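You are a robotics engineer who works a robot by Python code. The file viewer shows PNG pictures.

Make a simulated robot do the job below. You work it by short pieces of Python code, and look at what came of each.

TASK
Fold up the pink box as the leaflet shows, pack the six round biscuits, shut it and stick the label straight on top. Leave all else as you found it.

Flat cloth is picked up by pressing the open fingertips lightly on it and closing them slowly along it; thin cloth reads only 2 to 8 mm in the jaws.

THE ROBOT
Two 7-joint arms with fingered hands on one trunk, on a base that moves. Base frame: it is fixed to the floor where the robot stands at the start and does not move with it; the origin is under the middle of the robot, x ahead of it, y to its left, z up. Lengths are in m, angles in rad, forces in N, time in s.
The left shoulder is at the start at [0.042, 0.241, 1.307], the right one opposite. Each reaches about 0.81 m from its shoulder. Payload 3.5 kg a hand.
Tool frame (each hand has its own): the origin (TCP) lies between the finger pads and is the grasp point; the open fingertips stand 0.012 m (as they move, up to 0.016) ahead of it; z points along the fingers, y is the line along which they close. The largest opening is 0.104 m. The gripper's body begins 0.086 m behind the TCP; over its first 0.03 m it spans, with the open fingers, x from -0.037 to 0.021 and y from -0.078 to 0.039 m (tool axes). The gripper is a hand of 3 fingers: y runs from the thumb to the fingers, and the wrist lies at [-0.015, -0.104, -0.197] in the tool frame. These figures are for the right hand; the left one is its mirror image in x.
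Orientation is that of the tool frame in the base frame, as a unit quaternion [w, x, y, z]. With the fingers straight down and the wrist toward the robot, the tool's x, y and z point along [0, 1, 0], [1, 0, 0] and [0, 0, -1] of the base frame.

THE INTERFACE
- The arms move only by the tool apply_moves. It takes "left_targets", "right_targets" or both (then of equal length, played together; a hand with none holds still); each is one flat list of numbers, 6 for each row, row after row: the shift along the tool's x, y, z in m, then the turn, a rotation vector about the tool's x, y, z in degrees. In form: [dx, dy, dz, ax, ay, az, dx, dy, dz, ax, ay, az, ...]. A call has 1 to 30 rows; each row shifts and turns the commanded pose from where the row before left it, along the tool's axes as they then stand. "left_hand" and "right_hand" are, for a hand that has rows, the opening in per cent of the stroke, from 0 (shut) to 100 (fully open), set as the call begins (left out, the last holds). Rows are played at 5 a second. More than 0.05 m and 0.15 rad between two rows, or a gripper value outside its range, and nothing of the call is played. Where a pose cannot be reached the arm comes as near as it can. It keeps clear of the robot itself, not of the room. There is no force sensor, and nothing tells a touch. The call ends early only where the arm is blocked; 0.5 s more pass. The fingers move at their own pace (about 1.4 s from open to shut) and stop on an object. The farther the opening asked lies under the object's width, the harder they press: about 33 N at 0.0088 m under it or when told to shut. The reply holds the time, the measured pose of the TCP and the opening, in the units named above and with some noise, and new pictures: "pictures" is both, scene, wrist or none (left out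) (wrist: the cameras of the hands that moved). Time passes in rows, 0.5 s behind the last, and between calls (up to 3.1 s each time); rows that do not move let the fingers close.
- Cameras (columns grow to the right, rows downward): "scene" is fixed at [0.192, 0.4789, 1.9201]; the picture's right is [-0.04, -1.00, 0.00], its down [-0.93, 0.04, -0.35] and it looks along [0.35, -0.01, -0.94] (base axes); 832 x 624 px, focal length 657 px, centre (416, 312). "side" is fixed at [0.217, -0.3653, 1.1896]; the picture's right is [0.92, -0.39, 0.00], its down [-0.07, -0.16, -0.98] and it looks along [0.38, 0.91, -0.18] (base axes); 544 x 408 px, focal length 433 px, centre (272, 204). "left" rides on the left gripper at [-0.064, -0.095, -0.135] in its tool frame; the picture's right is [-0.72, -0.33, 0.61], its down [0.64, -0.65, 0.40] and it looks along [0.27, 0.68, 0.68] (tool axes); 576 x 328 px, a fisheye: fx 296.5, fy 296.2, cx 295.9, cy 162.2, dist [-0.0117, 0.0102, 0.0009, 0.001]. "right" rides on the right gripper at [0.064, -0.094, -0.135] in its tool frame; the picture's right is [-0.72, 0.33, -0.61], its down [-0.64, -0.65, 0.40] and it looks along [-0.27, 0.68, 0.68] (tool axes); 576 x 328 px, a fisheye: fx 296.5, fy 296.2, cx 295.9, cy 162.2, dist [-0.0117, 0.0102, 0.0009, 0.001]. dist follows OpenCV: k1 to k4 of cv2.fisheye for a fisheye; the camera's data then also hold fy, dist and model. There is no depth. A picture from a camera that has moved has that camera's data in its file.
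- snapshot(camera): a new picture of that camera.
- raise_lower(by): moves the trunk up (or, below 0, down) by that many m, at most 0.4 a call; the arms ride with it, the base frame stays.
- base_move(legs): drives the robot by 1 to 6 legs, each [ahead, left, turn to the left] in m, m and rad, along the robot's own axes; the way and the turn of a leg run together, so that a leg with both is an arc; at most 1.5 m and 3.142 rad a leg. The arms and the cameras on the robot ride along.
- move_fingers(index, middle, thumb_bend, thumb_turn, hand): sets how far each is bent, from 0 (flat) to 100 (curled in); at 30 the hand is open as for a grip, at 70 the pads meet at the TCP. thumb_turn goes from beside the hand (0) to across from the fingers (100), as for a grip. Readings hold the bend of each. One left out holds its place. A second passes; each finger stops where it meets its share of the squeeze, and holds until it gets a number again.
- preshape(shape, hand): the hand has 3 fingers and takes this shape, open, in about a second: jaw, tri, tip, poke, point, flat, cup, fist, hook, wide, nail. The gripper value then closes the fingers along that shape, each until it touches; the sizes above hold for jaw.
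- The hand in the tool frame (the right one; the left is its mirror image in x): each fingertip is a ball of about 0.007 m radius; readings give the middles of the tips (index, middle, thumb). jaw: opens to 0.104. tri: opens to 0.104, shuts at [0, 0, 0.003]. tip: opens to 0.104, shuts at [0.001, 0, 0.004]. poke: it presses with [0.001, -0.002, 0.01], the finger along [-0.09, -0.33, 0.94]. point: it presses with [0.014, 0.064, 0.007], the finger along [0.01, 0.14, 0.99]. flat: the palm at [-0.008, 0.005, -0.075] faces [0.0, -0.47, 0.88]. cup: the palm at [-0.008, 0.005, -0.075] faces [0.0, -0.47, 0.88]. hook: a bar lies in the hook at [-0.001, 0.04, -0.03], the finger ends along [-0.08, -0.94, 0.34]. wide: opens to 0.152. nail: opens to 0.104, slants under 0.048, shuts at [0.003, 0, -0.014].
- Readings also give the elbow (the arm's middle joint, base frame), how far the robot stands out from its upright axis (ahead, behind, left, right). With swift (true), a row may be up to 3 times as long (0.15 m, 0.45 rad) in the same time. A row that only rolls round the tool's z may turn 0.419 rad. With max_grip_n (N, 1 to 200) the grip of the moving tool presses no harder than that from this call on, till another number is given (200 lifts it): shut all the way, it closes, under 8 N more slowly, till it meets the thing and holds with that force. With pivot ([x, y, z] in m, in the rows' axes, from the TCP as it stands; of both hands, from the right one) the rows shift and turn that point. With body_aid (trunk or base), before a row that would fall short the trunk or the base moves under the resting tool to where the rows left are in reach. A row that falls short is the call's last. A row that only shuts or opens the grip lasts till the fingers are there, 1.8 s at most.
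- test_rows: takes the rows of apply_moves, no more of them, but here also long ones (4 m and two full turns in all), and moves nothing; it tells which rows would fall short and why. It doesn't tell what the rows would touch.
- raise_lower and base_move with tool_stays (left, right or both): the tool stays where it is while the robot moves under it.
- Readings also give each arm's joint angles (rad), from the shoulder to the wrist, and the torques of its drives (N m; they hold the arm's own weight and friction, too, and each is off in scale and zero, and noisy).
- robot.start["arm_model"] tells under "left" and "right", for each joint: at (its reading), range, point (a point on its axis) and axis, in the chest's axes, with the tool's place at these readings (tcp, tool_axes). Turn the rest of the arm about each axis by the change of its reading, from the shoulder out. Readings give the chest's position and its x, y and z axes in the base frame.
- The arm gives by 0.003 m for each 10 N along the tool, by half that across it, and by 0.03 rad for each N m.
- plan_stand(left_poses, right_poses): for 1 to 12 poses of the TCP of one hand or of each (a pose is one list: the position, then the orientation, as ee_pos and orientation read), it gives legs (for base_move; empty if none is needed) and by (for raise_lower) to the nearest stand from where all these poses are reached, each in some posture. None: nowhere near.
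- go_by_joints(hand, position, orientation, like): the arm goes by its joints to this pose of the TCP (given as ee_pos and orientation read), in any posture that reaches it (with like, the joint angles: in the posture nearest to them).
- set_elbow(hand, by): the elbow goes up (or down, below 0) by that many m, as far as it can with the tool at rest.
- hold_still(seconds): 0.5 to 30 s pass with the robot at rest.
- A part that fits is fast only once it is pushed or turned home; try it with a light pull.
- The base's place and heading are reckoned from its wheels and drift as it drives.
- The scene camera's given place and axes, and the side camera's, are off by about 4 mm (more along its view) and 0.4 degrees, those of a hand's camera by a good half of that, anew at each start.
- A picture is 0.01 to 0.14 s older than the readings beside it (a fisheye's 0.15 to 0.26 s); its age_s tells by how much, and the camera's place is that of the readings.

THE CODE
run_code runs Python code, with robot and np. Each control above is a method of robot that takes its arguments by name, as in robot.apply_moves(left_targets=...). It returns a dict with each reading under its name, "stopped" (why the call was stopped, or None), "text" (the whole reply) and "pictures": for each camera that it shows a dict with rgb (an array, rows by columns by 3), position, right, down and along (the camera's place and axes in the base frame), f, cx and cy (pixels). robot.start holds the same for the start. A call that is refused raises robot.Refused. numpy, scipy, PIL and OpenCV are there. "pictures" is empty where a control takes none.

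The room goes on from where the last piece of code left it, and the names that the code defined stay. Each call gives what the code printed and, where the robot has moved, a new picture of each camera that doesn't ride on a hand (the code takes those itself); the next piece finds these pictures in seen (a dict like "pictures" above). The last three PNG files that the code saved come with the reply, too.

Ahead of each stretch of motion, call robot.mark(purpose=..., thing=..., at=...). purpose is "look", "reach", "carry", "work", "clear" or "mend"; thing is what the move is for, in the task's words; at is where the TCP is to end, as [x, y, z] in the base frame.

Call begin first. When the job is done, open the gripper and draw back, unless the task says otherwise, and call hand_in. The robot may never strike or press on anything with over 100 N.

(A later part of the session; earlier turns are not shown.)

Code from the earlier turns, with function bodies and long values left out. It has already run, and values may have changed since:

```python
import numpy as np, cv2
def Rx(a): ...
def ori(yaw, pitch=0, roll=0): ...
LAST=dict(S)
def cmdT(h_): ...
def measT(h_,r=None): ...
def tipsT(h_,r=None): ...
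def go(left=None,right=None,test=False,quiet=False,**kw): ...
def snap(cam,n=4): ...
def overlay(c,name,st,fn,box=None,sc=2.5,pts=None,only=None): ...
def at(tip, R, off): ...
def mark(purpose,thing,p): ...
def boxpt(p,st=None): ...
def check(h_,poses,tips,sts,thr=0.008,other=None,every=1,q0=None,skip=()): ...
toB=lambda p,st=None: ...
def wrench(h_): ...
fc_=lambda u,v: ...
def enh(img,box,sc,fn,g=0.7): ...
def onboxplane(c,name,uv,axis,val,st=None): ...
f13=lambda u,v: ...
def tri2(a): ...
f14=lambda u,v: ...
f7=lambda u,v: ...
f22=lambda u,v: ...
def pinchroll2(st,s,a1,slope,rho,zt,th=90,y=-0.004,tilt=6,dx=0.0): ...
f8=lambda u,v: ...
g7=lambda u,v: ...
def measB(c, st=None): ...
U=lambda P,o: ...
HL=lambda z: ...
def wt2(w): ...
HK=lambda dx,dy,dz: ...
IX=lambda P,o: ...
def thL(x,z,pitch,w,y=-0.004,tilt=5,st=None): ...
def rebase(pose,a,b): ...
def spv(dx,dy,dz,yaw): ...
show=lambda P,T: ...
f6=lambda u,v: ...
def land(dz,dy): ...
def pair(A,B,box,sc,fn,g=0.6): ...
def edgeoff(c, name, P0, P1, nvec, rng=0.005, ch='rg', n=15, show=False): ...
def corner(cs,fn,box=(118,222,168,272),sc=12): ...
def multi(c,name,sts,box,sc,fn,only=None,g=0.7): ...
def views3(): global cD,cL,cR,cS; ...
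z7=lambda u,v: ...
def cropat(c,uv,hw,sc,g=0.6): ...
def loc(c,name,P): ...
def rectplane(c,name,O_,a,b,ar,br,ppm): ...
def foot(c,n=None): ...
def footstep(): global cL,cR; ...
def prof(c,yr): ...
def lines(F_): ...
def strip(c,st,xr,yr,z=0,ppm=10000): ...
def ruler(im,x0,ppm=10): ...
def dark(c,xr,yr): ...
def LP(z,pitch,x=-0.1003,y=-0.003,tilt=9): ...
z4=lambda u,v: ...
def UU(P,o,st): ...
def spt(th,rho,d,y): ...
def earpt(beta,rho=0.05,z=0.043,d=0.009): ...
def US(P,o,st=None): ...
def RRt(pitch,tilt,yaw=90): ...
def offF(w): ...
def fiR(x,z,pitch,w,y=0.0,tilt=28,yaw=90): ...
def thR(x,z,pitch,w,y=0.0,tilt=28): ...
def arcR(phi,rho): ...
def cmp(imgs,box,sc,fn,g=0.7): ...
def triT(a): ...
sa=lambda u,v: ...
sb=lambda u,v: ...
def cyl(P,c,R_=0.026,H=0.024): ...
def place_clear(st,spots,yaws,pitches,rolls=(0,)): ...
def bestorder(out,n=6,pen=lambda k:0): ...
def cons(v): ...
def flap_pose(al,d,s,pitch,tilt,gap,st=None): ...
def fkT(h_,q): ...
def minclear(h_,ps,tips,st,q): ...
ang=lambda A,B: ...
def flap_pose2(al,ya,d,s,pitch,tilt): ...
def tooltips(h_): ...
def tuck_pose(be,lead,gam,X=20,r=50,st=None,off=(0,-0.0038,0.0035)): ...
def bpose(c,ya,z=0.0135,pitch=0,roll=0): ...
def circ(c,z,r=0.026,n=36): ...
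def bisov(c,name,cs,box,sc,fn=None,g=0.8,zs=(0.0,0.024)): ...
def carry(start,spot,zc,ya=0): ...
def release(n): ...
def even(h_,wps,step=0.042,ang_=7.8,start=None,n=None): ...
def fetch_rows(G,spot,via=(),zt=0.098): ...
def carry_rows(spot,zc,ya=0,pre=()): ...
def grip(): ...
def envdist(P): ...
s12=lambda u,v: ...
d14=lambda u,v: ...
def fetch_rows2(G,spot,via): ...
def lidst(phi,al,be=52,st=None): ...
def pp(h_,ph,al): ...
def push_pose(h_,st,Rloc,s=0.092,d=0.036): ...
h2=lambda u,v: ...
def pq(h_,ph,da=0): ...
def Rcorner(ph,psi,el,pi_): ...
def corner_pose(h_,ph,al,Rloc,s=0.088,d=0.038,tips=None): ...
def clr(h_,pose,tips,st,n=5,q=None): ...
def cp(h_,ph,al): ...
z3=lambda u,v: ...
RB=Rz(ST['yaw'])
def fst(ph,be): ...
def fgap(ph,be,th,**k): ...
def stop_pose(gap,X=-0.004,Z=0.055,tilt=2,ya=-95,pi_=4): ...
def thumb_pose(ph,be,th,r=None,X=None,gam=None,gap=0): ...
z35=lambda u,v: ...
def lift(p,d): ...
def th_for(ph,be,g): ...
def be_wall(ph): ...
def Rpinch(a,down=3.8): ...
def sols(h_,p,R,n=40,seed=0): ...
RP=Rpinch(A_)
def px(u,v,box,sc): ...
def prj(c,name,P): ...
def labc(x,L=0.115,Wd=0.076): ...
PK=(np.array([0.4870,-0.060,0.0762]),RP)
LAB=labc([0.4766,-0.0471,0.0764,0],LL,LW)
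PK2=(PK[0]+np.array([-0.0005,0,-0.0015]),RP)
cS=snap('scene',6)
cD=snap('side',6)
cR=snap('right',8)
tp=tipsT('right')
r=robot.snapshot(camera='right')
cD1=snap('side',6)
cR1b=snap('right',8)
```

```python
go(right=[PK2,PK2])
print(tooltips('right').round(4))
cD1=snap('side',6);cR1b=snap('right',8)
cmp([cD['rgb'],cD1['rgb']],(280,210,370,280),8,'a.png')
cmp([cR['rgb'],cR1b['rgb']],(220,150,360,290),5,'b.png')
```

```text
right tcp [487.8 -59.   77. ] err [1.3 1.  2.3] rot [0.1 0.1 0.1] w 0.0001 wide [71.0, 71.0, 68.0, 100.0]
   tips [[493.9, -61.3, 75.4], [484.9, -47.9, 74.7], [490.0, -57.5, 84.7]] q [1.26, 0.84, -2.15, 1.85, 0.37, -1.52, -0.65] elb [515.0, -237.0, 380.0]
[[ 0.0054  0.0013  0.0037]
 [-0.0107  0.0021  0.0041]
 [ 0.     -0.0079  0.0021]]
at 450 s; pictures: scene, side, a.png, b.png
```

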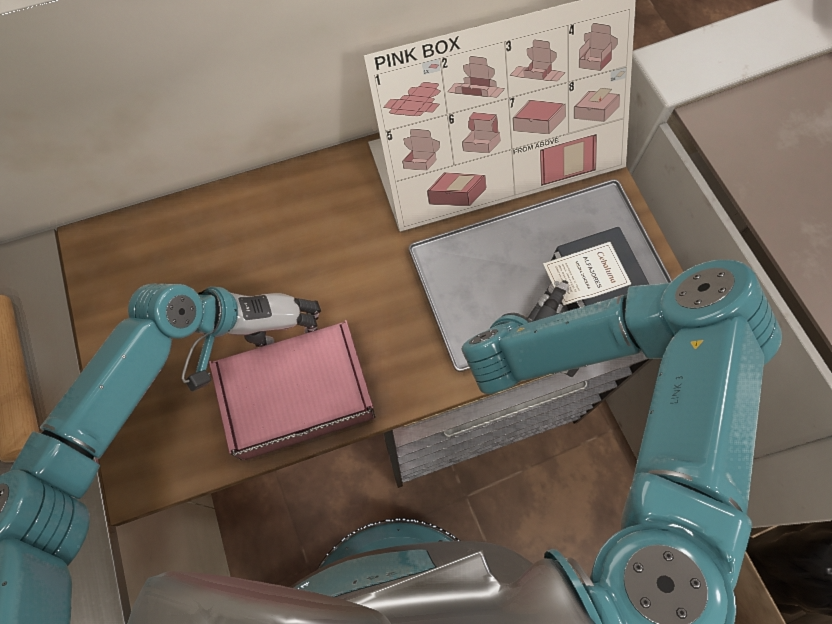

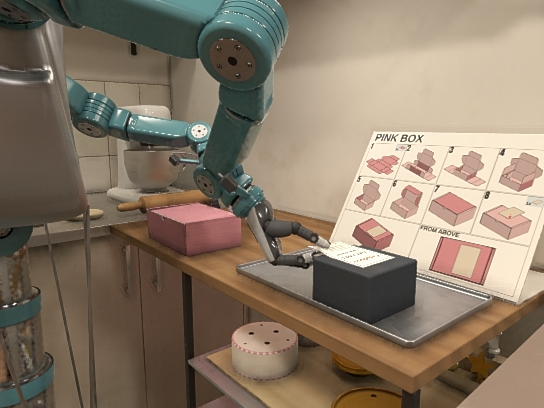

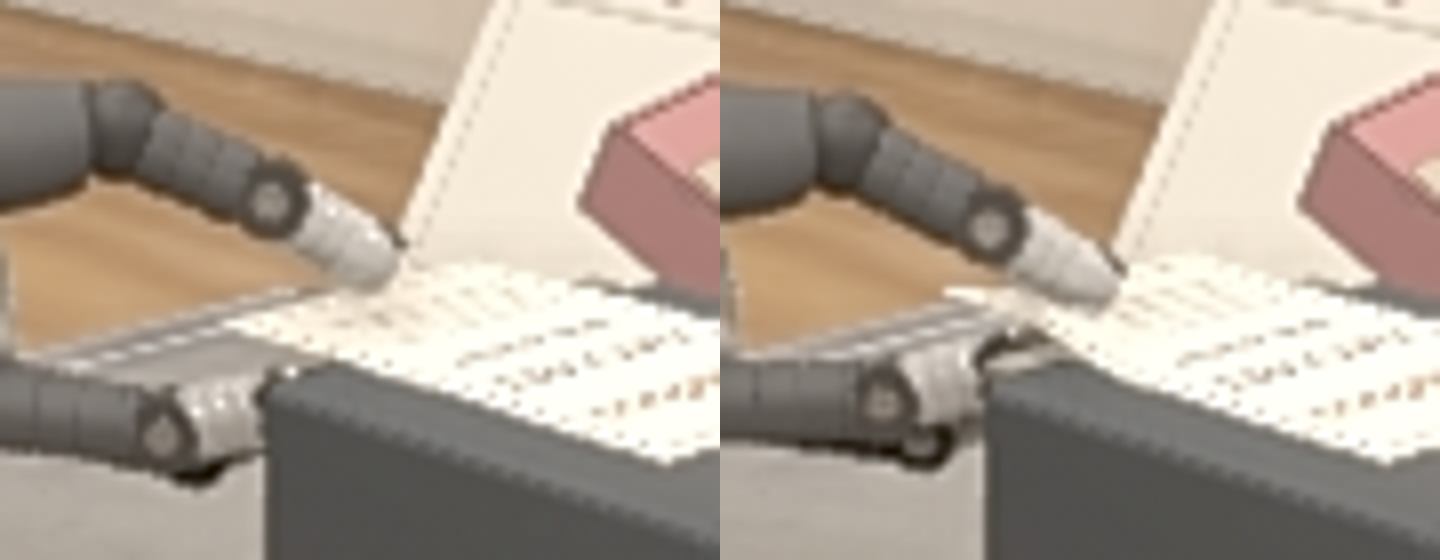

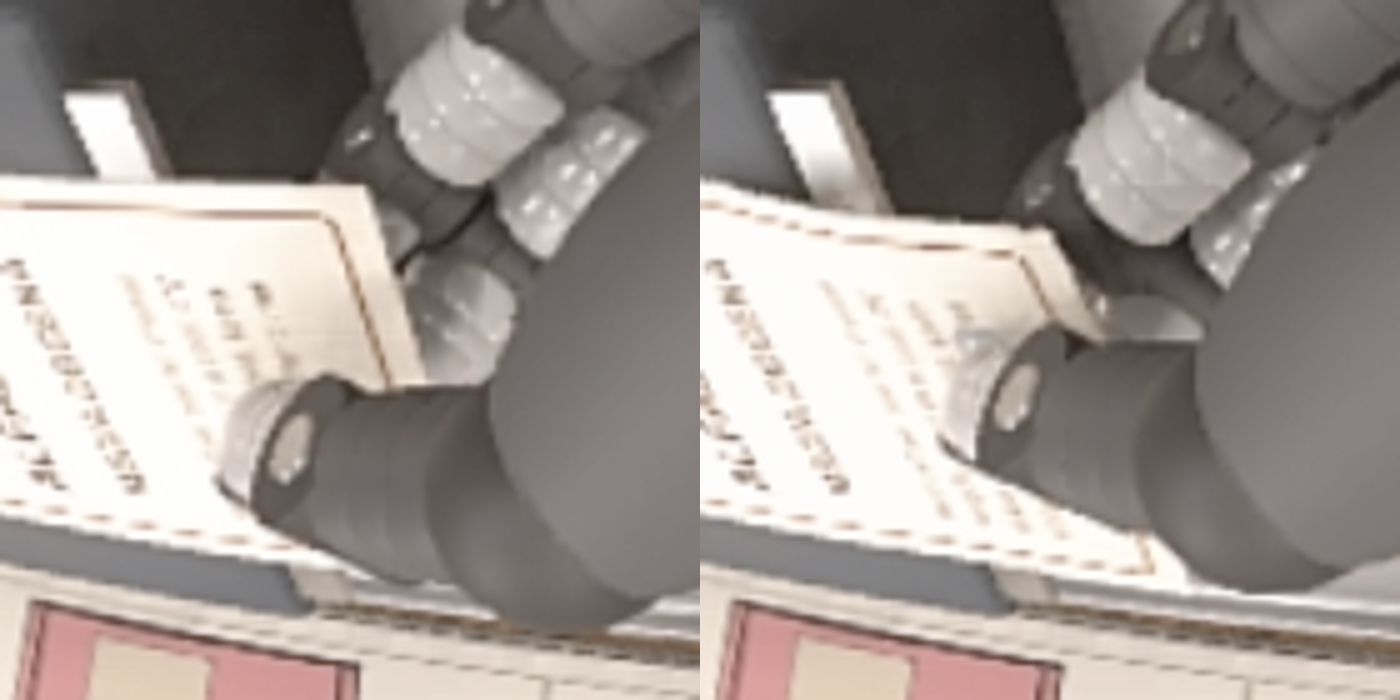

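```python
P1=lift(PK2,(0.002,0,0.027))
mark('carry','label: peel it off the dispenser',P1[0])
go(right=[lift(PK2,(-0.0005,0,0.008)),lift(PK2,(0.0,0,0.017)),P1])
print(tooltips('right').round(4),wrench('right')[0])
cS=snap('scene',6);cD=snap('side',6);cR=snap('right',8)
cmp([cR['rgb']],(100,110,400,328),4,'a.png',g=1.2)
cmp([cS['rgb']],(490,220,650,350),6,'b.png',g=1)
cmp([cD['rgb']],(260,190,420,300),7,'c.png',g=1)
```

```text
right tcp [490.  -59.9 107.3] err [1.5 0.1 5.6] rot [0.2 0.1 0.2] w 0.0001 wide [70.0, 72.0, 69.0, 100.0]
   tips [[495.1, -60.9, 102.4], [486.3, -48.7, 106.6], [490.3, -58.4, 112.7]] q [1.32, 0.91, -2.13, 1.95, 0.39, -1.56, -0.7] elb [525.0, -246.0, 398.0]
[[ 0.0038  0.0046  0.0039]
 [-0.0113  0.0005  0.0035]
 [-0.0011 -0.0055  0.0008]] [ 0.3 -0.  -0.8]
at 451 s; pictures: scene, side, a.png, b.png, c.png
```

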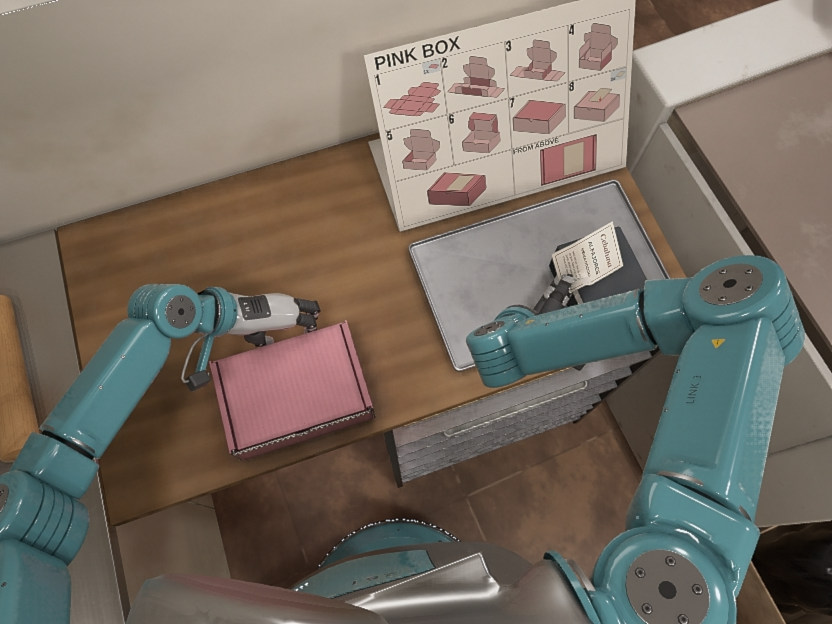

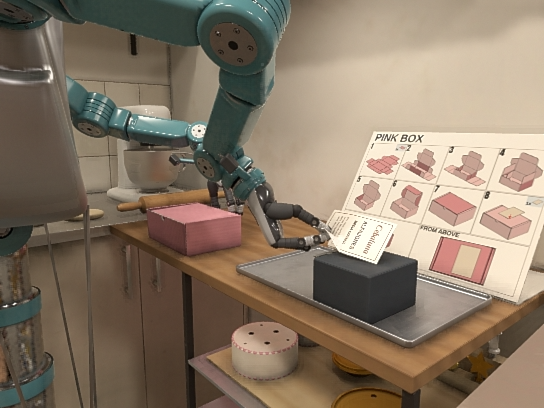

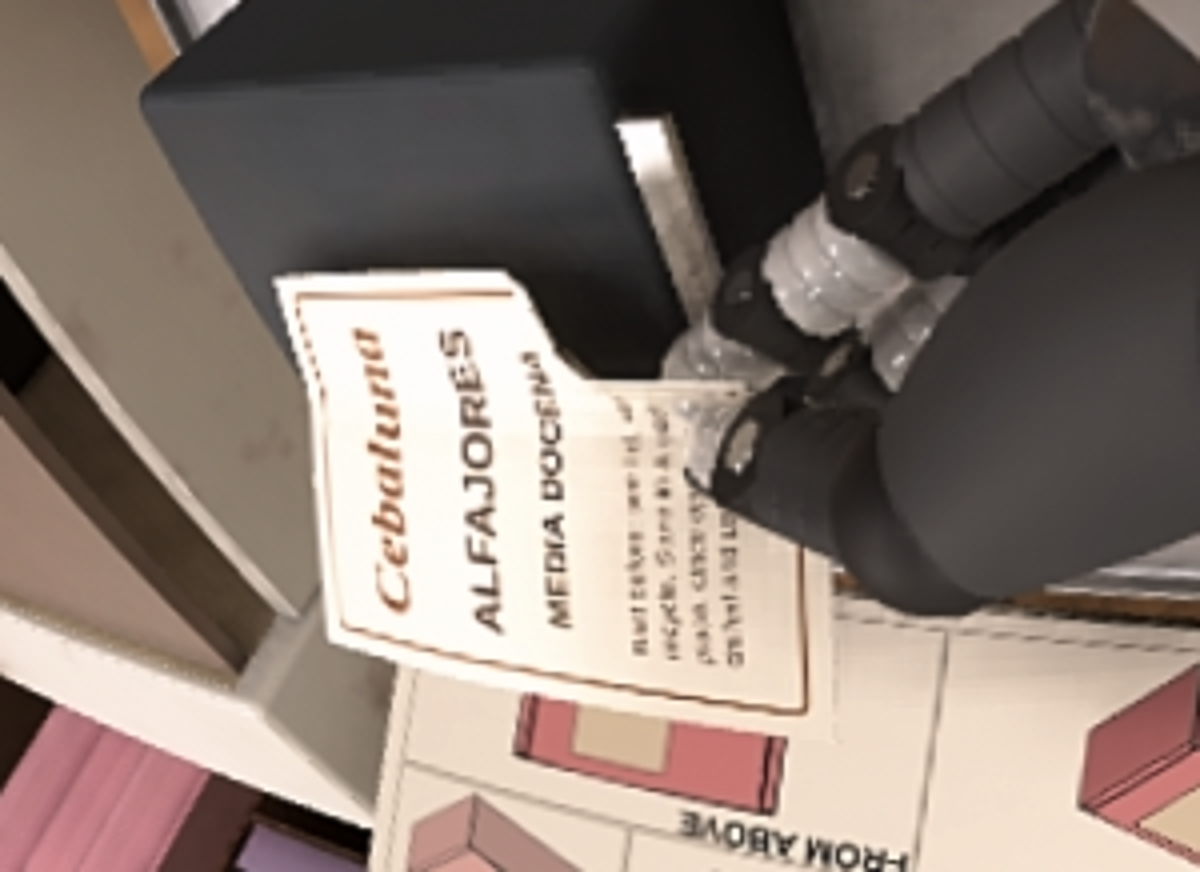

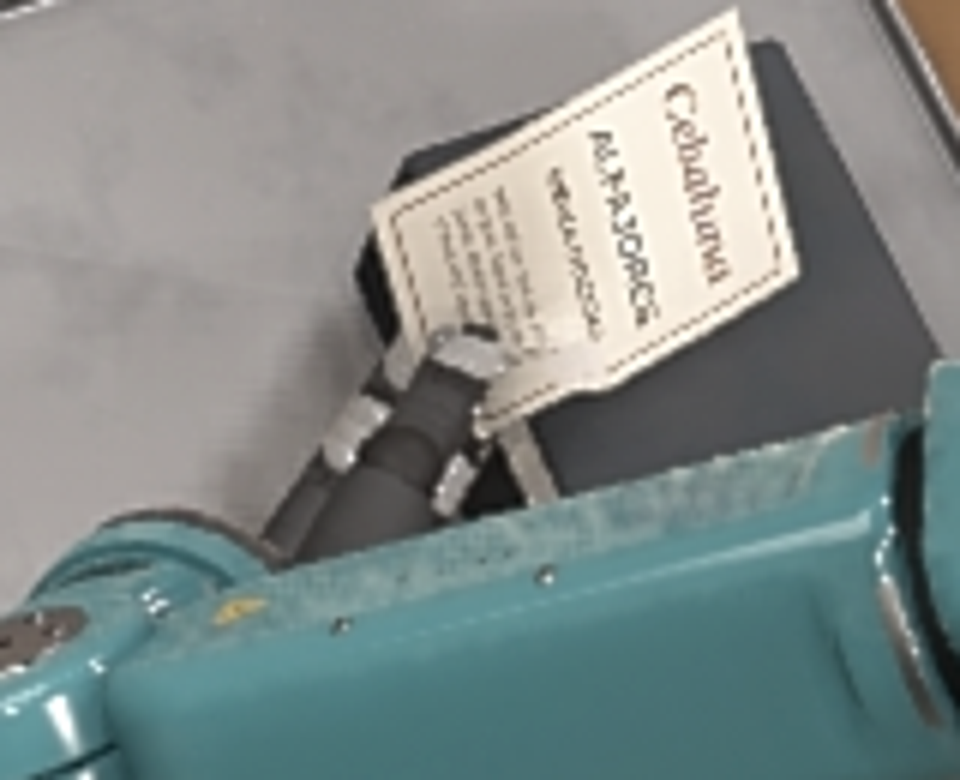

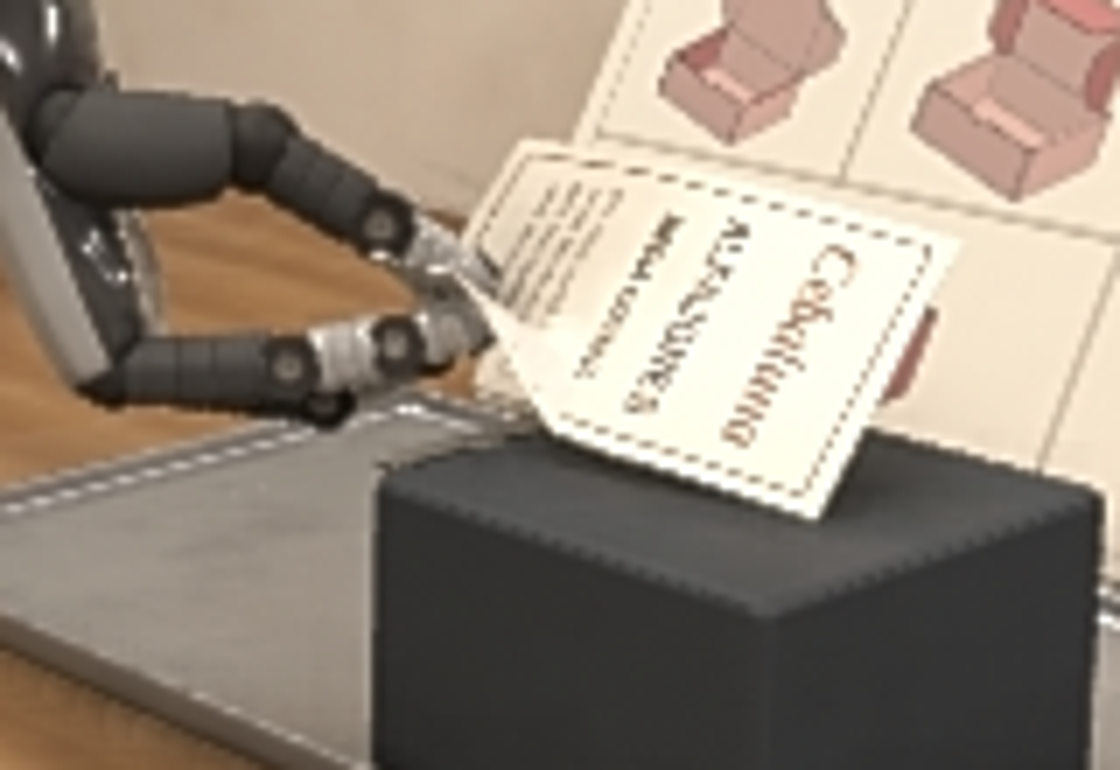

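```python
bR,bS,bD=(100,110),(490,220),(260,190)
pts={'B':((274,277),(800,273),(822,521)),'C':((329,641),(739,7),(960,239)),'D':((838,740),(371,210),(520,138)),'K':((505,270),(610,391),(552,436)),'A':((745,382),(478,436),(449,268))}
LP={}
for k,(a,b,c) in pts.items():
    o=[(cR,'right',px(*a,bR,4)),(cS,'scene',px(*b,bS,6)),(cD,'side',px(*c,bD,7))]
    LP[k]=triT(o)[0];print(k,triT(o),triT(o[1:]))
for a,b in('BC','CD','BK','KA','DB'): print(a,b,np.linalg.norm(LP[a]-LP[b]).round(1))
n=np.cross(LP['B']-LP['C'],LP['D']-LP['C']);n/=-np.linalg.norm(n);print(n,(LP['K']-LP['C'])@n,(LP['A']-LP['C'])@n,(tipsT('right')*1000-LP['C'])@n)
```

```text
B (array([599.2, -58.6,  79.8]), [5.9, 6.1, 2.1]) (array([595.9, -53.8,  76.8]), [1.4, 1.4])
C (array([590.6,  -1. , 129.3]), [2.9, 3.1, 1.6]) (array([588.9,   1.3, 128.6]), [1.4, 1.4])
D (array([476.7, -21.3, 136. ]), [1.0, 0.8, 0.4]) (array([477.3, -21.6, 136.5]), [0.1, 0.1])
K (array([535.1, -70.8,  85.2]), [2.9, 2.6, 1.7]) (array([533.2, -69.2,  83.5]), [0.9, 0.9])
A (array([490.2, -70.2, 109.1]), [3.7, 6.2, 8.9]) (array([492.3, -71.1, 111.2]), [7.3, 7.3])
B C 76.4
C D 115.9
B K 65.5
K A 50.9
D B 139.8
[ 0.157  -0.6301  0.7605] 1.7278807546035144 12.47448474322342 [ 2.3401 -3.5868  7.8011]
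at 451 s; pictures: none, as the robot has not moved
```

```python
def labframe(B,C,D):
    u=(C-D)/np.linalg.norm(C-D);w=(B-C);w=w-u*(w@u)*0.5;w/=np.linalg.norm(w);u=u-w*(u@w);u/=np.linalg.norm(u)
    return (B+C)/2,np.c_[w,u,np.cross(w,u)]   # x: toward B (box right), y: toward far end, z: up
M,RLb=labframe(LP['B']/1000,LP['C']/1000,LP['D']/1000)
hm=measT('right');Mh=(M-hm[0])@hm[1];Rh=hm[1].T@RLb
print(Mh.round(4),Rh.round(3))
def place_pose(th,h=0.0,Mh_=None,Rh_=None,X=0.0193,Y=0.0565):
    Mh_=Mh if Mh_ is None else Mh_;Rh_=Rh if Rh_ is None else Rh_
    R=RB@Rx(-th)@Rh_.T
    return (boxpt((X,Y,0.0742+h))-R@Mh_,R)
TS=tooltips('right');stc=fst(-1,90)
q=np.array(LAST['right_joint angles'])
for th in(5,8,12,16,20):
    p=place_pose(th);S=sols('right',p[0],p[1],12)
    c,qq=clr('right',p,TS,stc,5,np.array([0.9,0.7,-1.7,2.1,0.1,-0.9,-1.5]))
    print(th,np.round(p[0]*1000),'z',p[1][:,2].round(2),'y',p[1][:,1].round(2),'wrist',np.round((p[0]+p[1]@[-0.015,-0.104,-0.197])*1000),np.round(qq,2),c)
```

```text
[ 0.0359 -0.0042  0.103 ] [[ 0.68   0.418  0.602]
 [ 0.666 -0.009 -0.746]
 [-0.307  0.908 -0.285]]
5 [  84. -113.   88.] z [-0.27  0.89 -0.36] y [ 0.66 -0.1  -0.74] wrist [  59. -285.  228.] [ 1.08  0.09 -2.03  1.94  0.34 -1.86 -1.83] [(-25, 'torso', 'wrist'), (-2, 'F', 'index1'), (0, 'L', 'index2'), (0, 'T', 'index2'), (25, 'fr', 'index1')]
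8 [  84. -112.   94.] z [-0.28  0.87 -0.41] y [ 0.66 -0.14 -0.74] wrist [  59. -277.  243.] [ 1.19  0.06 -2.07  1.96  0.49 -1.81 -1.76] [(-17, 'torso', 'wrist'), (5, 'F', 'index1'), (6, 'L', 'index2'), (7, 'T', 'index2'), (27, 'fr', 'index1')]
12 [  84. -111.  101.] z [-0.28  0.84 -0.47] y [ 0.66 -0.19 -0.73] wrist [  60. -264.  261.] [ 1.29  0.06 -2.08  1.99  0.64 -1.73 -1.73] [(-4, 'torso', 'wrist'), (14, 'F', 'index1'), (14, 'L', 'index2'), (16, 'T', 'index2'), (32, 'Ir', 'index1')]
16 [  84. -108.  109.] z [-0.28  0.81 -0.52] y [ 0.66 -0.24 -0.71] wrist [  60. -250.  279.] [ 1.36  0.06 -2.06  2.    0.75 -1.67 -1.75] [(10, 'torso', 'wrist'), (21, 'L', 'index2'), (23, 'F', 'index1'), (24, 'T', 'index2'), (37, 'Ir', 'index1')]
20 [  85. -106.  116.] z [-0.28  0.77 -0.58] y [ 0.66 -0.29 -0.7 ] wrist [  61. -236.  296.] [ 1.41  0.08 -2.04  2.01  0.86 -1.61 -1.79] [(24, 'torso', 'wrist'), (29, 'L', 'index2'), (32, 'F', 'index1'), (32, 'T', 'index2'), (44, 'Ir', 'index1')]
at 451 s; pictures: none, as the robot has not moved
```

```python
from scipy.spatial.transform import Rotation as Rot, Slerp
HOV=place_pose(17,0.028)
c0=cmdT('right');sl=Slerp([0,1],Rot.from_matrix([c0[1],HOV[1]]))
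Wp=[(c0[0]+np.array([-0.004,0,0.03]),c0[1]),(np.array([0.45,-0.062,0.165]),sl(0.12).as_matrix()),(np.array([0.33,-0.07,0.18]),sl(0.45).as_matrix()),(np.array([0.19,-0.09,0.172]),sl(0.8).as_matrix()),(HOV[0]+np.array([0.02,0,0.014]),sl(0.97).as_matrix()),HOV]
CR=even('right',Wp,step=0.032,ang_=6.5);print(len(CR))
LPh={k:(v/1000-hm[0])@hm[1] for k,v in LP.items()}
for p in CR[::2]+[CR[-1]]: print(np.round(p[0]*1000),{k:np.round((p[0]+p[1]@v)*1000).astype(int).tolist() for k,v in LPh.items() if k in 'BC'})
# left hand
WL=0.036;TL_=wt2(WL)
def lpress(Y,h=0.0,X=0.0193,ya=-90,pi_=0,tilt=0,tips=None):
    tips=TL_ if tips is None else tips
    R=RB@Rx(tilt)@ori(ya,pi_);mid=(tips[:2].mean(0)+tips[2])/2*[-1,1,1]
    return at(boxpt((X,Y,0.074+0.0072+h)),R,mid)
LH=lpress(0.108,0.035)
print('LH',np.round(LH[0]*1000));p=lpress(0.04);print(np.round(toB(p[0]+(TL_*[-1,1,1])@p[1].T)*1000,1))
l0=cmdT('left')
CL=even('left',[lift(l0,(0,0.012,0.012)),LH],step=0.015,ang_=5);print(len(CL))
check('left',CL+[lpress(0.04)],TL_,stc,0.012,other=('right',HOV,TS))
CLp=CL+[CL[-1]]*(len(CR)-len(CL))
check('right',CR,TS,stc,0.015,other=('left',CLp,TL_))
go(left=CLp,right=CR,test=True)
```

```text
16
[484. -60. 133.] {'B': [593, -59, 106], 'C': [584, -1, 155]}
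[442. -62. 167.] {'B': [550, -42, 145], 'C': [527, 17, 188]}
[393. -65. 176.] {'B': [497, -26, 157], 'C': [460, 31, 192]}
[340. -69. 180.] {'B': [435, -11, 162], 'C': [385, 40, 189]}
[287. -75. 179.] {'B': [370, -2, 160], 'C': [310, 41, 180]}
[230. -83. 175.] {'B': [299, 3, 153], 'C': [230, 35, 165]}
[171. -94. 170.] {'B': [223, 1, 142], 'C': [149, 20, 148]}
[ 110. -108.  154.] {'B': [147, -7, 121], 'C': [71, 0, 122]}
[  84. -108.  138.] {'B': [116, -6, 102], 'C': [40, -4, 102]}
LH [ 81.  45. 121.]
[[43.9 29.3 77.8]
 [47.9 49.2 83.2]
 [-4.4 38.9 81.8]]
5
0   B/thumb2 10, L/thumb2 10
1   
2   
3   
4   
5  [1.0, 0.3, -1.2, 1.3, 1.4, -1.1, -0.8] B/middle3 12, L/middle3 -0
0   
1   
2   
3   
4   
5   
6   
7   
8   
9   
10   
11   
12   
13   torso/wrist 11
14   torso/wrist 10
15  [1.5, 0.0, -2.1, 2.1, 0.9, -1.6, -1.7] torso/wrist 13
every row is in reach
left fingertips at the last pose, as now bent (base frame): [[0.553, 0.634, 1.03], [0.57, 0.638, 1.03], [0.543, 0.696, 1.031]]
right fingertips at the last pose, as now bent (base frame): [[0.41, 0.613, 1.048], [0.398, 0.623, 1.044], [0.405, 0.621, 1.054]]
at 451 s; pictures: scene, side
```

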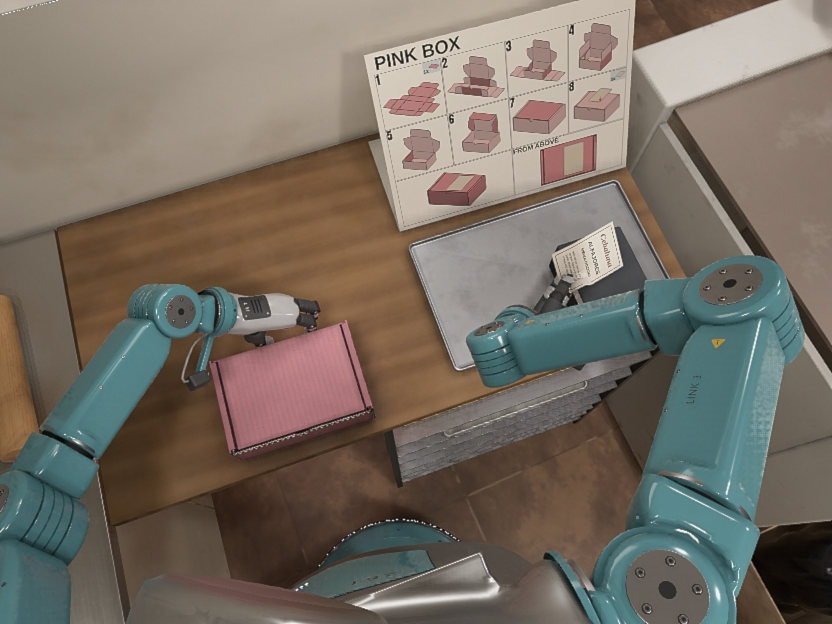

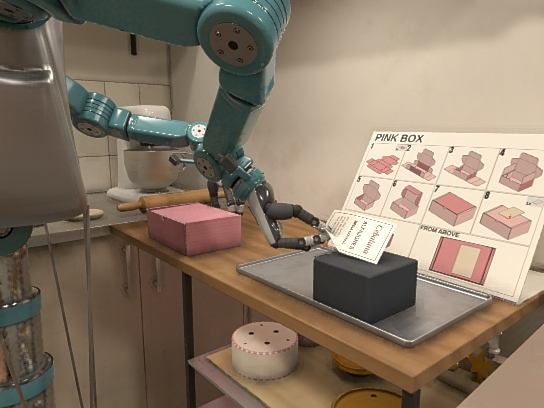

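```python
mark('carry','label',HOV[0])
go(right=CR[:4])
print(tooltips('right').round(4))
cS=snap('scene',6);cD=snap('side',6);cR=snap('right',8)
hm2=measT('right');pp=np.array([hm2[0]+hm2[1]@v for v in LPh.values()])
overlay(cR,'right',None,'a.png',(100,110,400,328),4,pts=pp)
overlay(cS,'scene',None,'b.png',(470,180,630,330),6,pts=pp)
overlay(cD,'side',None,'c.png',(230,140,390,260),7,pts=pp)
```

```text
right tcp [416.9 -63.1 173. ] err [-0.7  0.8  0.7] rot [-0.1 -0.2  0.1] w 0.0001 wide [71.0, 72.0, 68.0, 100.0]
   tips [[421.7, -64.2, 170.0], [410.2, -54.4, 171.1], [415.3, -60.0, 178.6]] q [1.48, 0.87, -2.15, 2.24, 0.47, -1.73, -0.96] elb [517.0, -227.0, 428.0]
[[ 0.0039  0.0035  0.0025]
 [-0.0108 -0.0003  0.0029]
 [-0.0021 -0.0062  0.0009]]
at 452 s; pictures: scene, side, a.png, b.png, c.png
```

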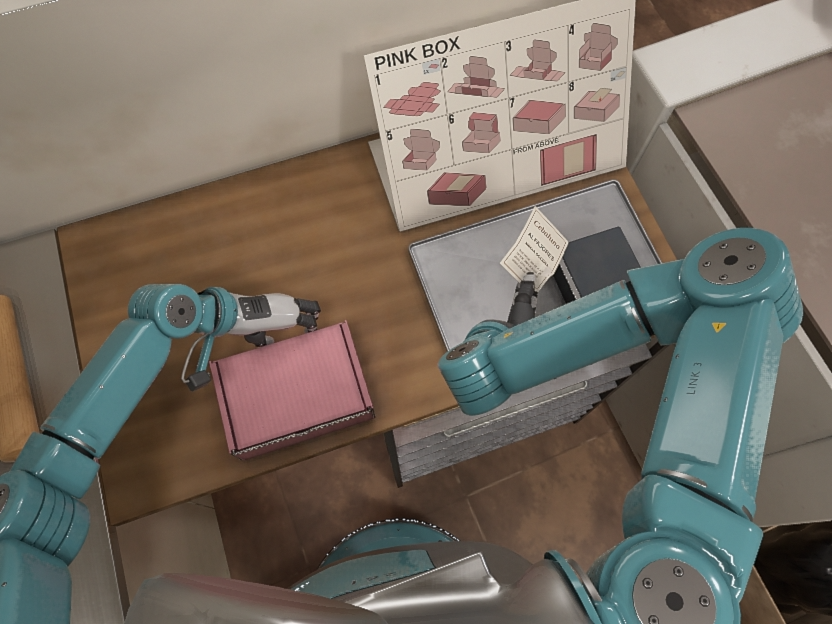

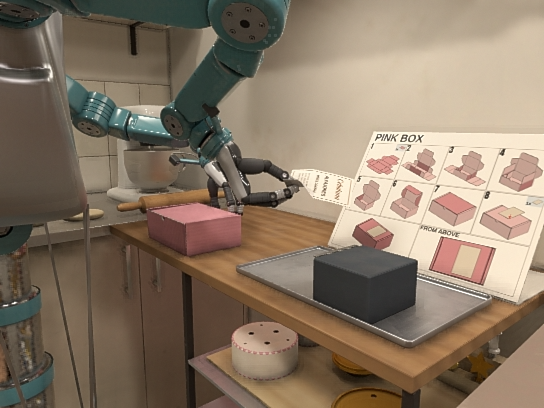

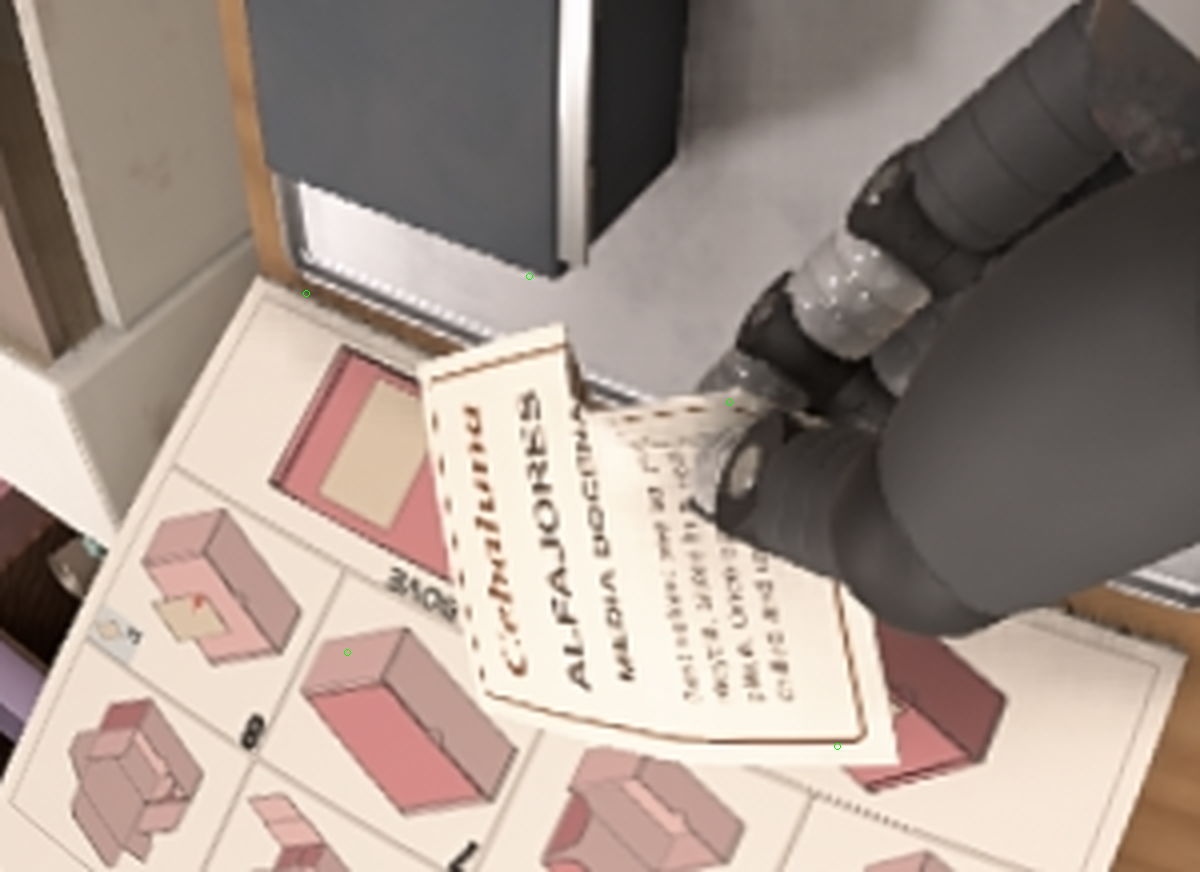

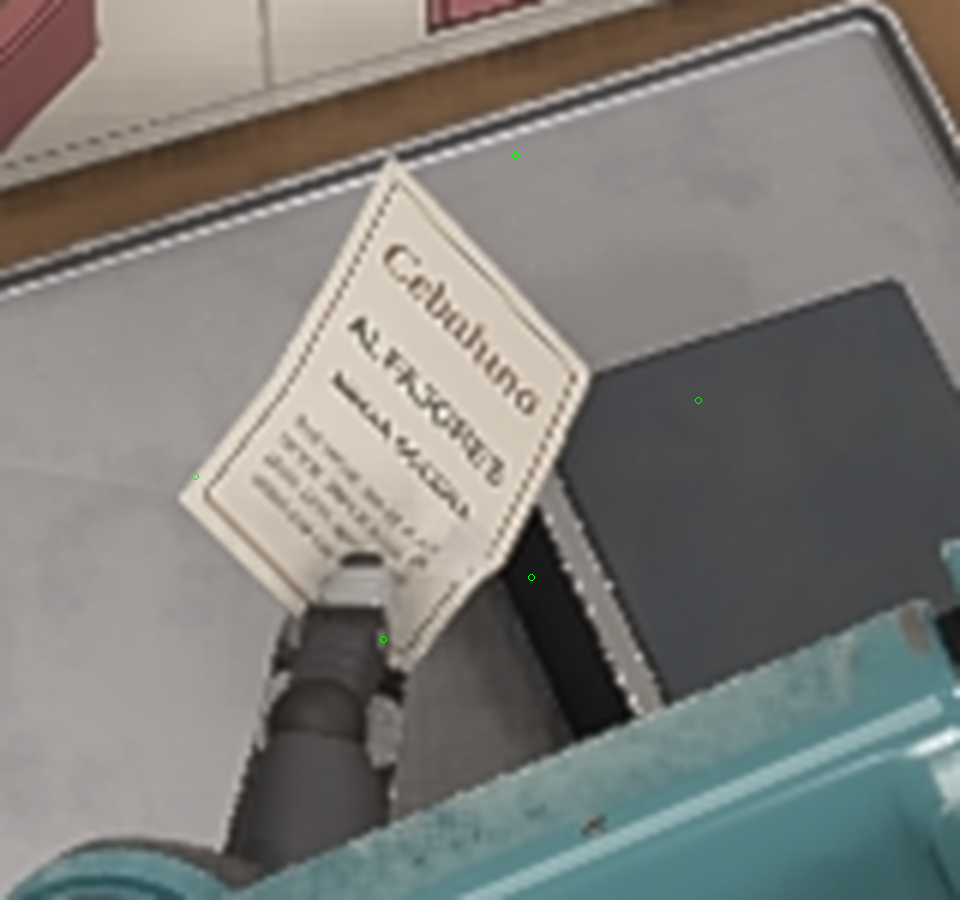

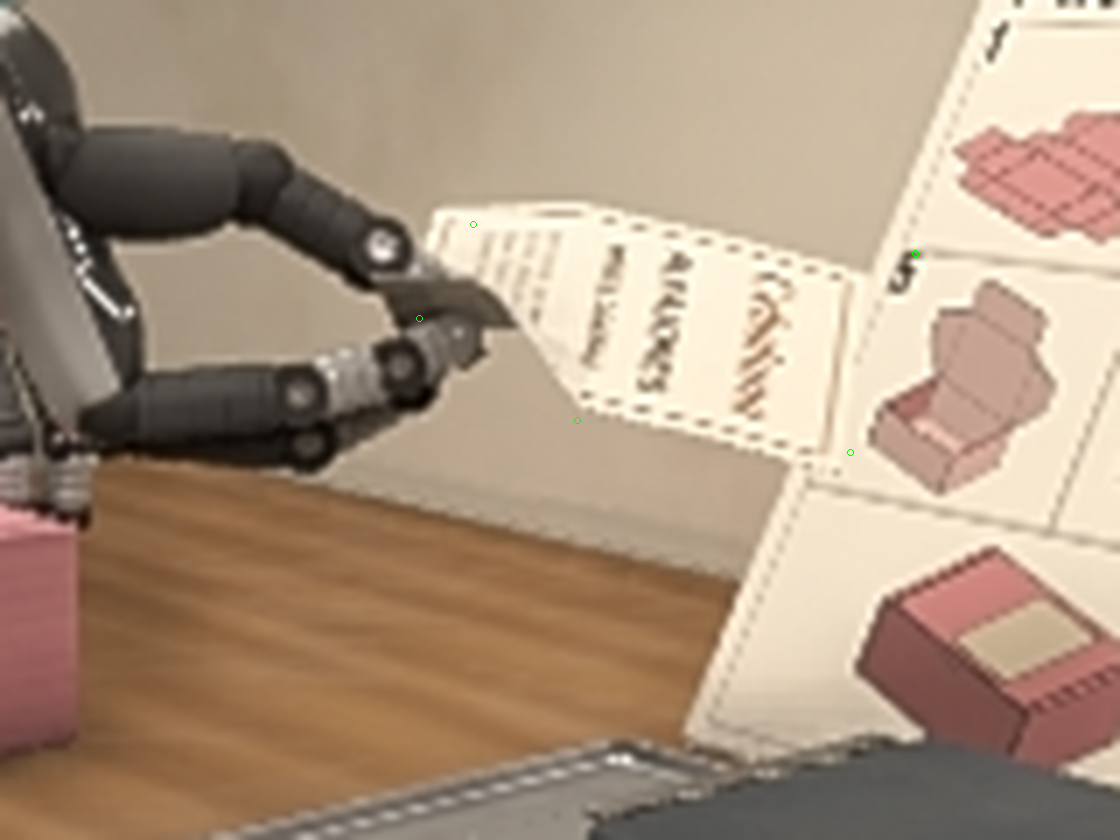

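```python
bR,bS,bD=(100,110),(470,180),(230,140)
pts={'B':((416,366),(592,376),(842,477)),'C':((481,706),(393,155),(868,277)),'D':((899,763),(179,497),(434,209)),'K':((562,322),(500,570),(578,410)),'J':((680,766),(272,376),(590,200))}
LP2={}
for k,(a,b,c) in pts.items():
    o=[(cR,'right',px(*a,bR,4)),(cS,'scene',px(*b,bS,6)),(cD,'side',px(*c,bD,7))]
    LP2[k]=triT(o)[0];print(k,triT(o),triT(o[1:]),'hand',np.round((LP2[k]/1000-hm2[0])@hm2[1]*1000,1),np.round(LPh[k]*1000,1) if k in LPh else '')
for a,b in('BC','CD','BK','CJ','JD','KJ','DB'): print(a,b,np.linalg.norm(LP2[a]-LP2[b]).round(1))
tp=tipsT('right')*1000
print('thumb to B,C,D',[np.linalg.norm(tp[2]-LP2[k]).round(1) for k in 'BCD'],'before',[np.linalg.norm(np.array([490.3,-58.4,112.7])-LP[k]).round(1) for k in 'BCD'])
M2,RL2=labframe(LP2['B']/1000,LP2['C']/1000,(LP2['J']+LP2['K']-LP2['B']+LP2['C'])/2000)
print(RL2.round(3));print({k:((v/1000-M2)@RL2*1000).round(1) for k,v in LP2.items()},((tp/1000-M2)@RL2*1000).round(1))
```

```text
B (array([505.3, -13.3, 142.5]), [1.0, 1.1, 0.1]) (array([506.1, -14. , 142.7]), [0.3, 0.3]) hand [34.5 26.9 96.5] [62.  21.3 91.6]
C (array([467.8,  39.6, 182.4]), [1.3, 1.6, 0.6]) (array([468.4,  39.2, 183.1]), [0.9, 0.9]) hand [-19.6 -24.7 110.6] [  9.8 -29.6 114.5]
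D (array([381.5, -32.8, 197.6]), [1.7, 1.9, 0.3]) (array([382.5, -32.9, 198.3]), [0.9, 0.9]) hand [-41.6 -32.3  -0.6] [-39.3 -29.2   9.5]
K (array([459. , -57.3, 157.1]), [1.0, 1.3, 0.8]) (array([459.7, -58. , 157. ]), [0.9, 0.9]) hand [26.9 17.5 32.1] [35.  19.9 32. ]
J (array([414.1, -10.5, 200.2]), [1.3, 1.2, 1.9]) (array([414.9, -10.8, 200.7]), [1.4, 1.4]) hand [-28.9 -36.7  36.6] 
B C 76.1
C D 113.7
B K 65.5
C J 75.6
J D 39.6
K J 77.9
D B 136.9
thumb to B,C,D [np.float64(107.6), np.float64(112.6), np.float64(47.4)] before [np.float64(113.8), np.float64(116.7), np.float64(45.9)]
[[ 0.49   0.707  0.509]
 [-0.697  0.669 -0.258]
 [-0.523 -0.228  0.821]]
{'B': array([38.1,  0.1,  0. ]), 'C': array([-38.1,  -0.1,   0. ]), 'D': array([ -37.9, -113.1,  -12.8]), 'K': array([ 38.4, -65.4,  -0.2]), 'J': array([-38.8, -75.7,   0.2])} [[  18.1  -99.3   -6.8]
 [   5.  -101.2  -14.3]
 [   7.6 -103.    -4.1]]
at 452 s; pictures: none, as the robot has not moved
```

```python
Mh=(M2-hm2[0])@hm2[1];Rh=hm2[1].T@RL2;TS=tooltips('right')
LPh={k:(v/1000-hm2[0])@hm2[1] for k,v in LP2.items()}
for th in(12,16,20,24,28):
    p=place_pose(th,0,Mh,Rh)
    c,qq=clr('right',p,TS,stc,4,np.array([1.4,0.1,-2.0,2.1,0.8,-1.6,-1.7]))
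    print(th,np.round(p[0]*1000),'z',p[1][:,2].round(2),'y',p[1][:,1].round(2),'wrist',np.round((p[0]+p[1]@[-0.015,-0.104,-0.197])*1000),np.round(qq,2),c)
HOV=place_pose(24,0.03,Mh,Rh)
c0=cmdT('right');sl=Slerp([0,1],Rot.from_matrix([c0[1],HOV[1]]))
Wp=[(np.array([0.33,-0.07,0.185]),sl(0.28).as_matrix()),(np.array([0.19,-0.09,0.178]),sl(0.72).as_matrix()),(HOV[0]+np.array([0.02,0,0.012]),sl(0.96).as_matrix()),HOV]
CR=even('right',Wp,step=0.032,ang_=6.0);print(len(CR))
for p in CR[::2]+[CR[-1]]: print(np.round(p[0]*1000),{k:np.round((p[0]+p[1]@v)*1000).astype(int).tolist() for k,v in LPh.items() if k in 'BCK'})
CLp=CL+[CL[-1]]*(len(CR)-len(CL))
check('right',CR+[place_pose(24,0,Mh,Rh)],TS,stc,0.015,other=('left',CLp,TL_))
go(left=CLp+[CL[-1]],right=CR+[place_pose(24,0,Mh,Rh)],test=True)
```

```text
12 [  88. -107.   89.] z [-0.15  0.97 -0.18] y [ 0.68 -0.03 -0.73] wrist [  37. -299.  190.] [ 0.92  0.03 -2.01  1.77  0.09 -1.99 -1.82] [(-39, 'torso', 'wrist'), (-6, 'F', 'index1'), (-4, 'L', 'index1'), (-4, 'T', 'index1')]
16 [  88. -106.   96.] z [-0.15  0.96 -0.25] y [ 0.68 -0.08 -0.73] wrist [  37. -291.  211.] [ 1.1  -0.03 -2.12  1.82  0.39 -1.96 -1.65] [(-31, 'torso', 'wrist'), (3, 'F', 'index1'), (5, 'L', 'index1'), (5, 'T', 'index1')]
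20 [  88. -104.  103.] z [-0.15  0.94 -0.31] y [ 0.67 -0.13 -0.73] wrist [  37. -280.  230.] [ 1.22 -0.06 -2.15  1.86  0.57 -1.89 -1.58] [(-20, 'torso', 'wrist'), (12, 'F', 'index1'), (13, 'L', 'index1'), (13, 'T', 'index1')]
24 [  88. -102.  109.] z [-0.15  0.91 -0.38] y [ 0.67 -0.18 -0.72] wrist [  38. -269.  249.] [ 1.31 -0.06 -2.14  1.9   0.69 -1.82 -1.58] [(-9, 'torso', 'wrist'), (21, 'F', 'index1'), (22, 'L', 'index1'), (22, 'T', 'index1')]
28 [ 88. -99. 116.] z [-0.16  0.89 -0.44] y [ 0.67 -0.23 -0.71] wrist [  38. -256.  267.] [ 1.37 -0.05 -2.12  1.92  0.79 -1.76 -1.6 ] [(4, 'torso', 'wrist'), (29, 'L', 'index2'), (30, 'F', 'index1'), (31, 'T', 'index1')]
12
[389. -65. 178.] {'B': [474, -9, 149], 'C': [431, 42, 186], 'K': [431, -57, 164]}
[335. -70. 185.] {'B': [412, -2, 157], 'C': [358, 43, 187], 'K': [376, -55, 173]}
[280. -76. 184.] {'B': [347, 1, 157], 'C': [285, 39, 179], 'K': [319, -56, 173]}
[224. -85. 181.] {'B': [280, 1, 153], 'C': [211, 29, 168], 'K': [260, -59, 172]}
[168. -94. 174.] {'B': [213, -2, 144], 'C': [139, 15, 152], 'K': [201, -63, 165]}
[ 114. -102.  154.] {'B': [146, -7, 120], 'C': [70, 0, 122], 'K': [142, -67, 145]}
[  88. -102.  139.] {'B': [116, -6, 104], 'C': [40, -4, 104], 'K': [114, -66, 131]}
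0   
1   
2   
3   
4   
5   
6   torso/wrist 13
7   torso/wrist 6
8   torso/wrist 0
9   torso/wrist -6
10   torso/wrist -9
11   torso/wrist -9
12  [1.3, -0.1, -2.1, 1.9, 0.7, -1.8, -1.6] torso/wrist -9
right hand would fall short: row 10, 11 (row 10: the arm would meet the robot's body; short by 0.028 m and 0.087 rad; another posture of the arm reaches the last pose; with body_aid the robot looks for a place from which the rows are in reach)
left fingertips at the last pose, as now bent (base frame): [[0.553, 0.634, 1.03], [0.57, 0.638, 1.03], [0.543, 0.696, 1.031]]
right fingertips at the last pose, as now bent (base frame): [[0.416, 0.612, 1.022], [0.408, 0.623, 1.015], [0.411, 0.62, 1.026]]
at 452 s; pictures: scene, side
```

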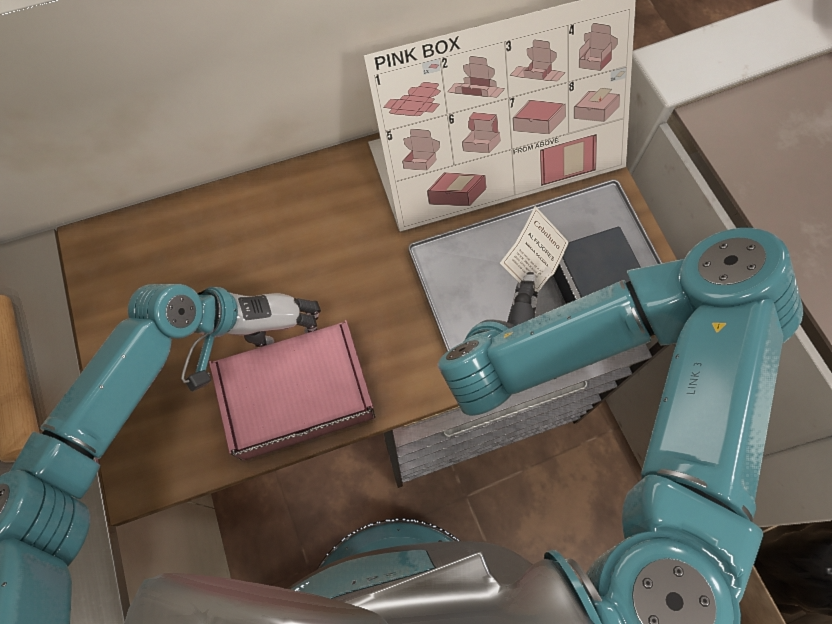

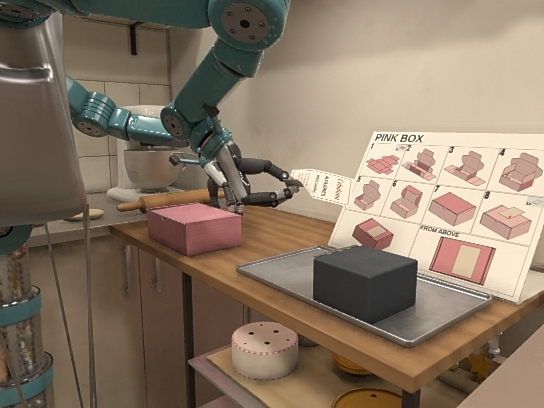

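```python
print(LAST['text'][-1500:])
def tst(h_,poses):
    import io,contextlib
    f=io.StringIO()
    with contextlib.redirect_stdout(f): go(**{h_:poses},test=True)
    return f.getvalue().split('\n')[0][:230]
for th in(16,22):
  for dx,dy in((0,0.04),(0,0.06),(0,0.08),(0,0.10),(0.04,0.06)):
    d=np.array([dx,dy,0]);H=lift(place_pose(th,0.03,Mh,Rh),d);P=lift(place_pose(th,0,Mh,Rh),d)
    sl=Slerp([0,1],Rot.from_matrix([c0[1],H[1]]))
    Wp=[(np.array([0.33,-0.07,0.185])+d*0.3,sl(0.28).as_matrix()),(np.array([0.19,-0.09,0.178])+d*0.8,sl(0.72).as_matrix()),H]
    print(th,dx,dy,tst('right',even('right',Wp)+[P]))
```

```text
clock: 452.5
left_ee_pos: [0.5257, 0.6645, 0.9668]
left_orientation: [0.036, 0.987, 0.154, 0.022]
left_grip_width: 0.0479
left_shape: wide
left_bend: [52.0, 51.0, 51.0, 100.0]
left_fingertips: [[-0.0066, 0.0306, 0.0043], [0.0106, 0.0314, 0.004], [0.0001, -0.0321, 0.0031]]
left_joint angles: [0.977, 0.216, -1.22, 1.025, 1.557, -0.937, -1.056]
left_joint torques: [13.69, -0.41, 4.71, 3.14, 0.42, 0.28, 0.13]
left_elbow: [0.2433, 0.8816, 1.2191]
right_ee_pos: [0.5427, 0.3117, 1.0852]
right_orientation: [-0.327, 0.469, -0.576, 0.584]
right_grip_width: 0.0001
right_shape: wide
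right_bend: [71.0, 72.0, 68.0, 100.0]
right_fingertips: [[0.0039, 0.0035, 0.0025], [-0.0108, -0.0003, 0.0029], [-0.0021, -0.0062, 0.0009]]
right_joint angles: [1.475, 0.866, -2.149, 2.236, 0.473, -1.731, -0.96]
right_joint torques: [9.58, 0.27, 4.65, 1.58, -0.21, -0.53, -0.15]
right_elbow: [0.4142, 0.1688, 1.3401]
right joints allow a turn about the tool's z of: [4.887, -1.222]
trunk travel left (down, up): [-0.476, 0.278]
robot x, y, heading: [0.0573, 0.5361, 0.292]
stands out: [0.547, 0.24, 0.355, 0.527]
chest position: [0.0651, 0.5366, 1.3839]
chest axes: [[0.9575, 0.2869, -0.0291], [-0.287, 0.9579, 0.0], [0.0278, 0.0084, 0.9996]]
16 0 0.04 every row is in reach
16 0 0.06 every row is in reach
16 0 0.08 every row is in reach
16 0 0.1 every row is in reach
16 0.04 0.06 every row is in reach
22 0 0.04 every row is in reach
22 0 0.06 every row is in reach
22 0 0.08 every row is in reach
22 0 0.1 every row is in reach
22 0.04 0.06 every row is in reach
at 452 s; pictures: scene, side
```

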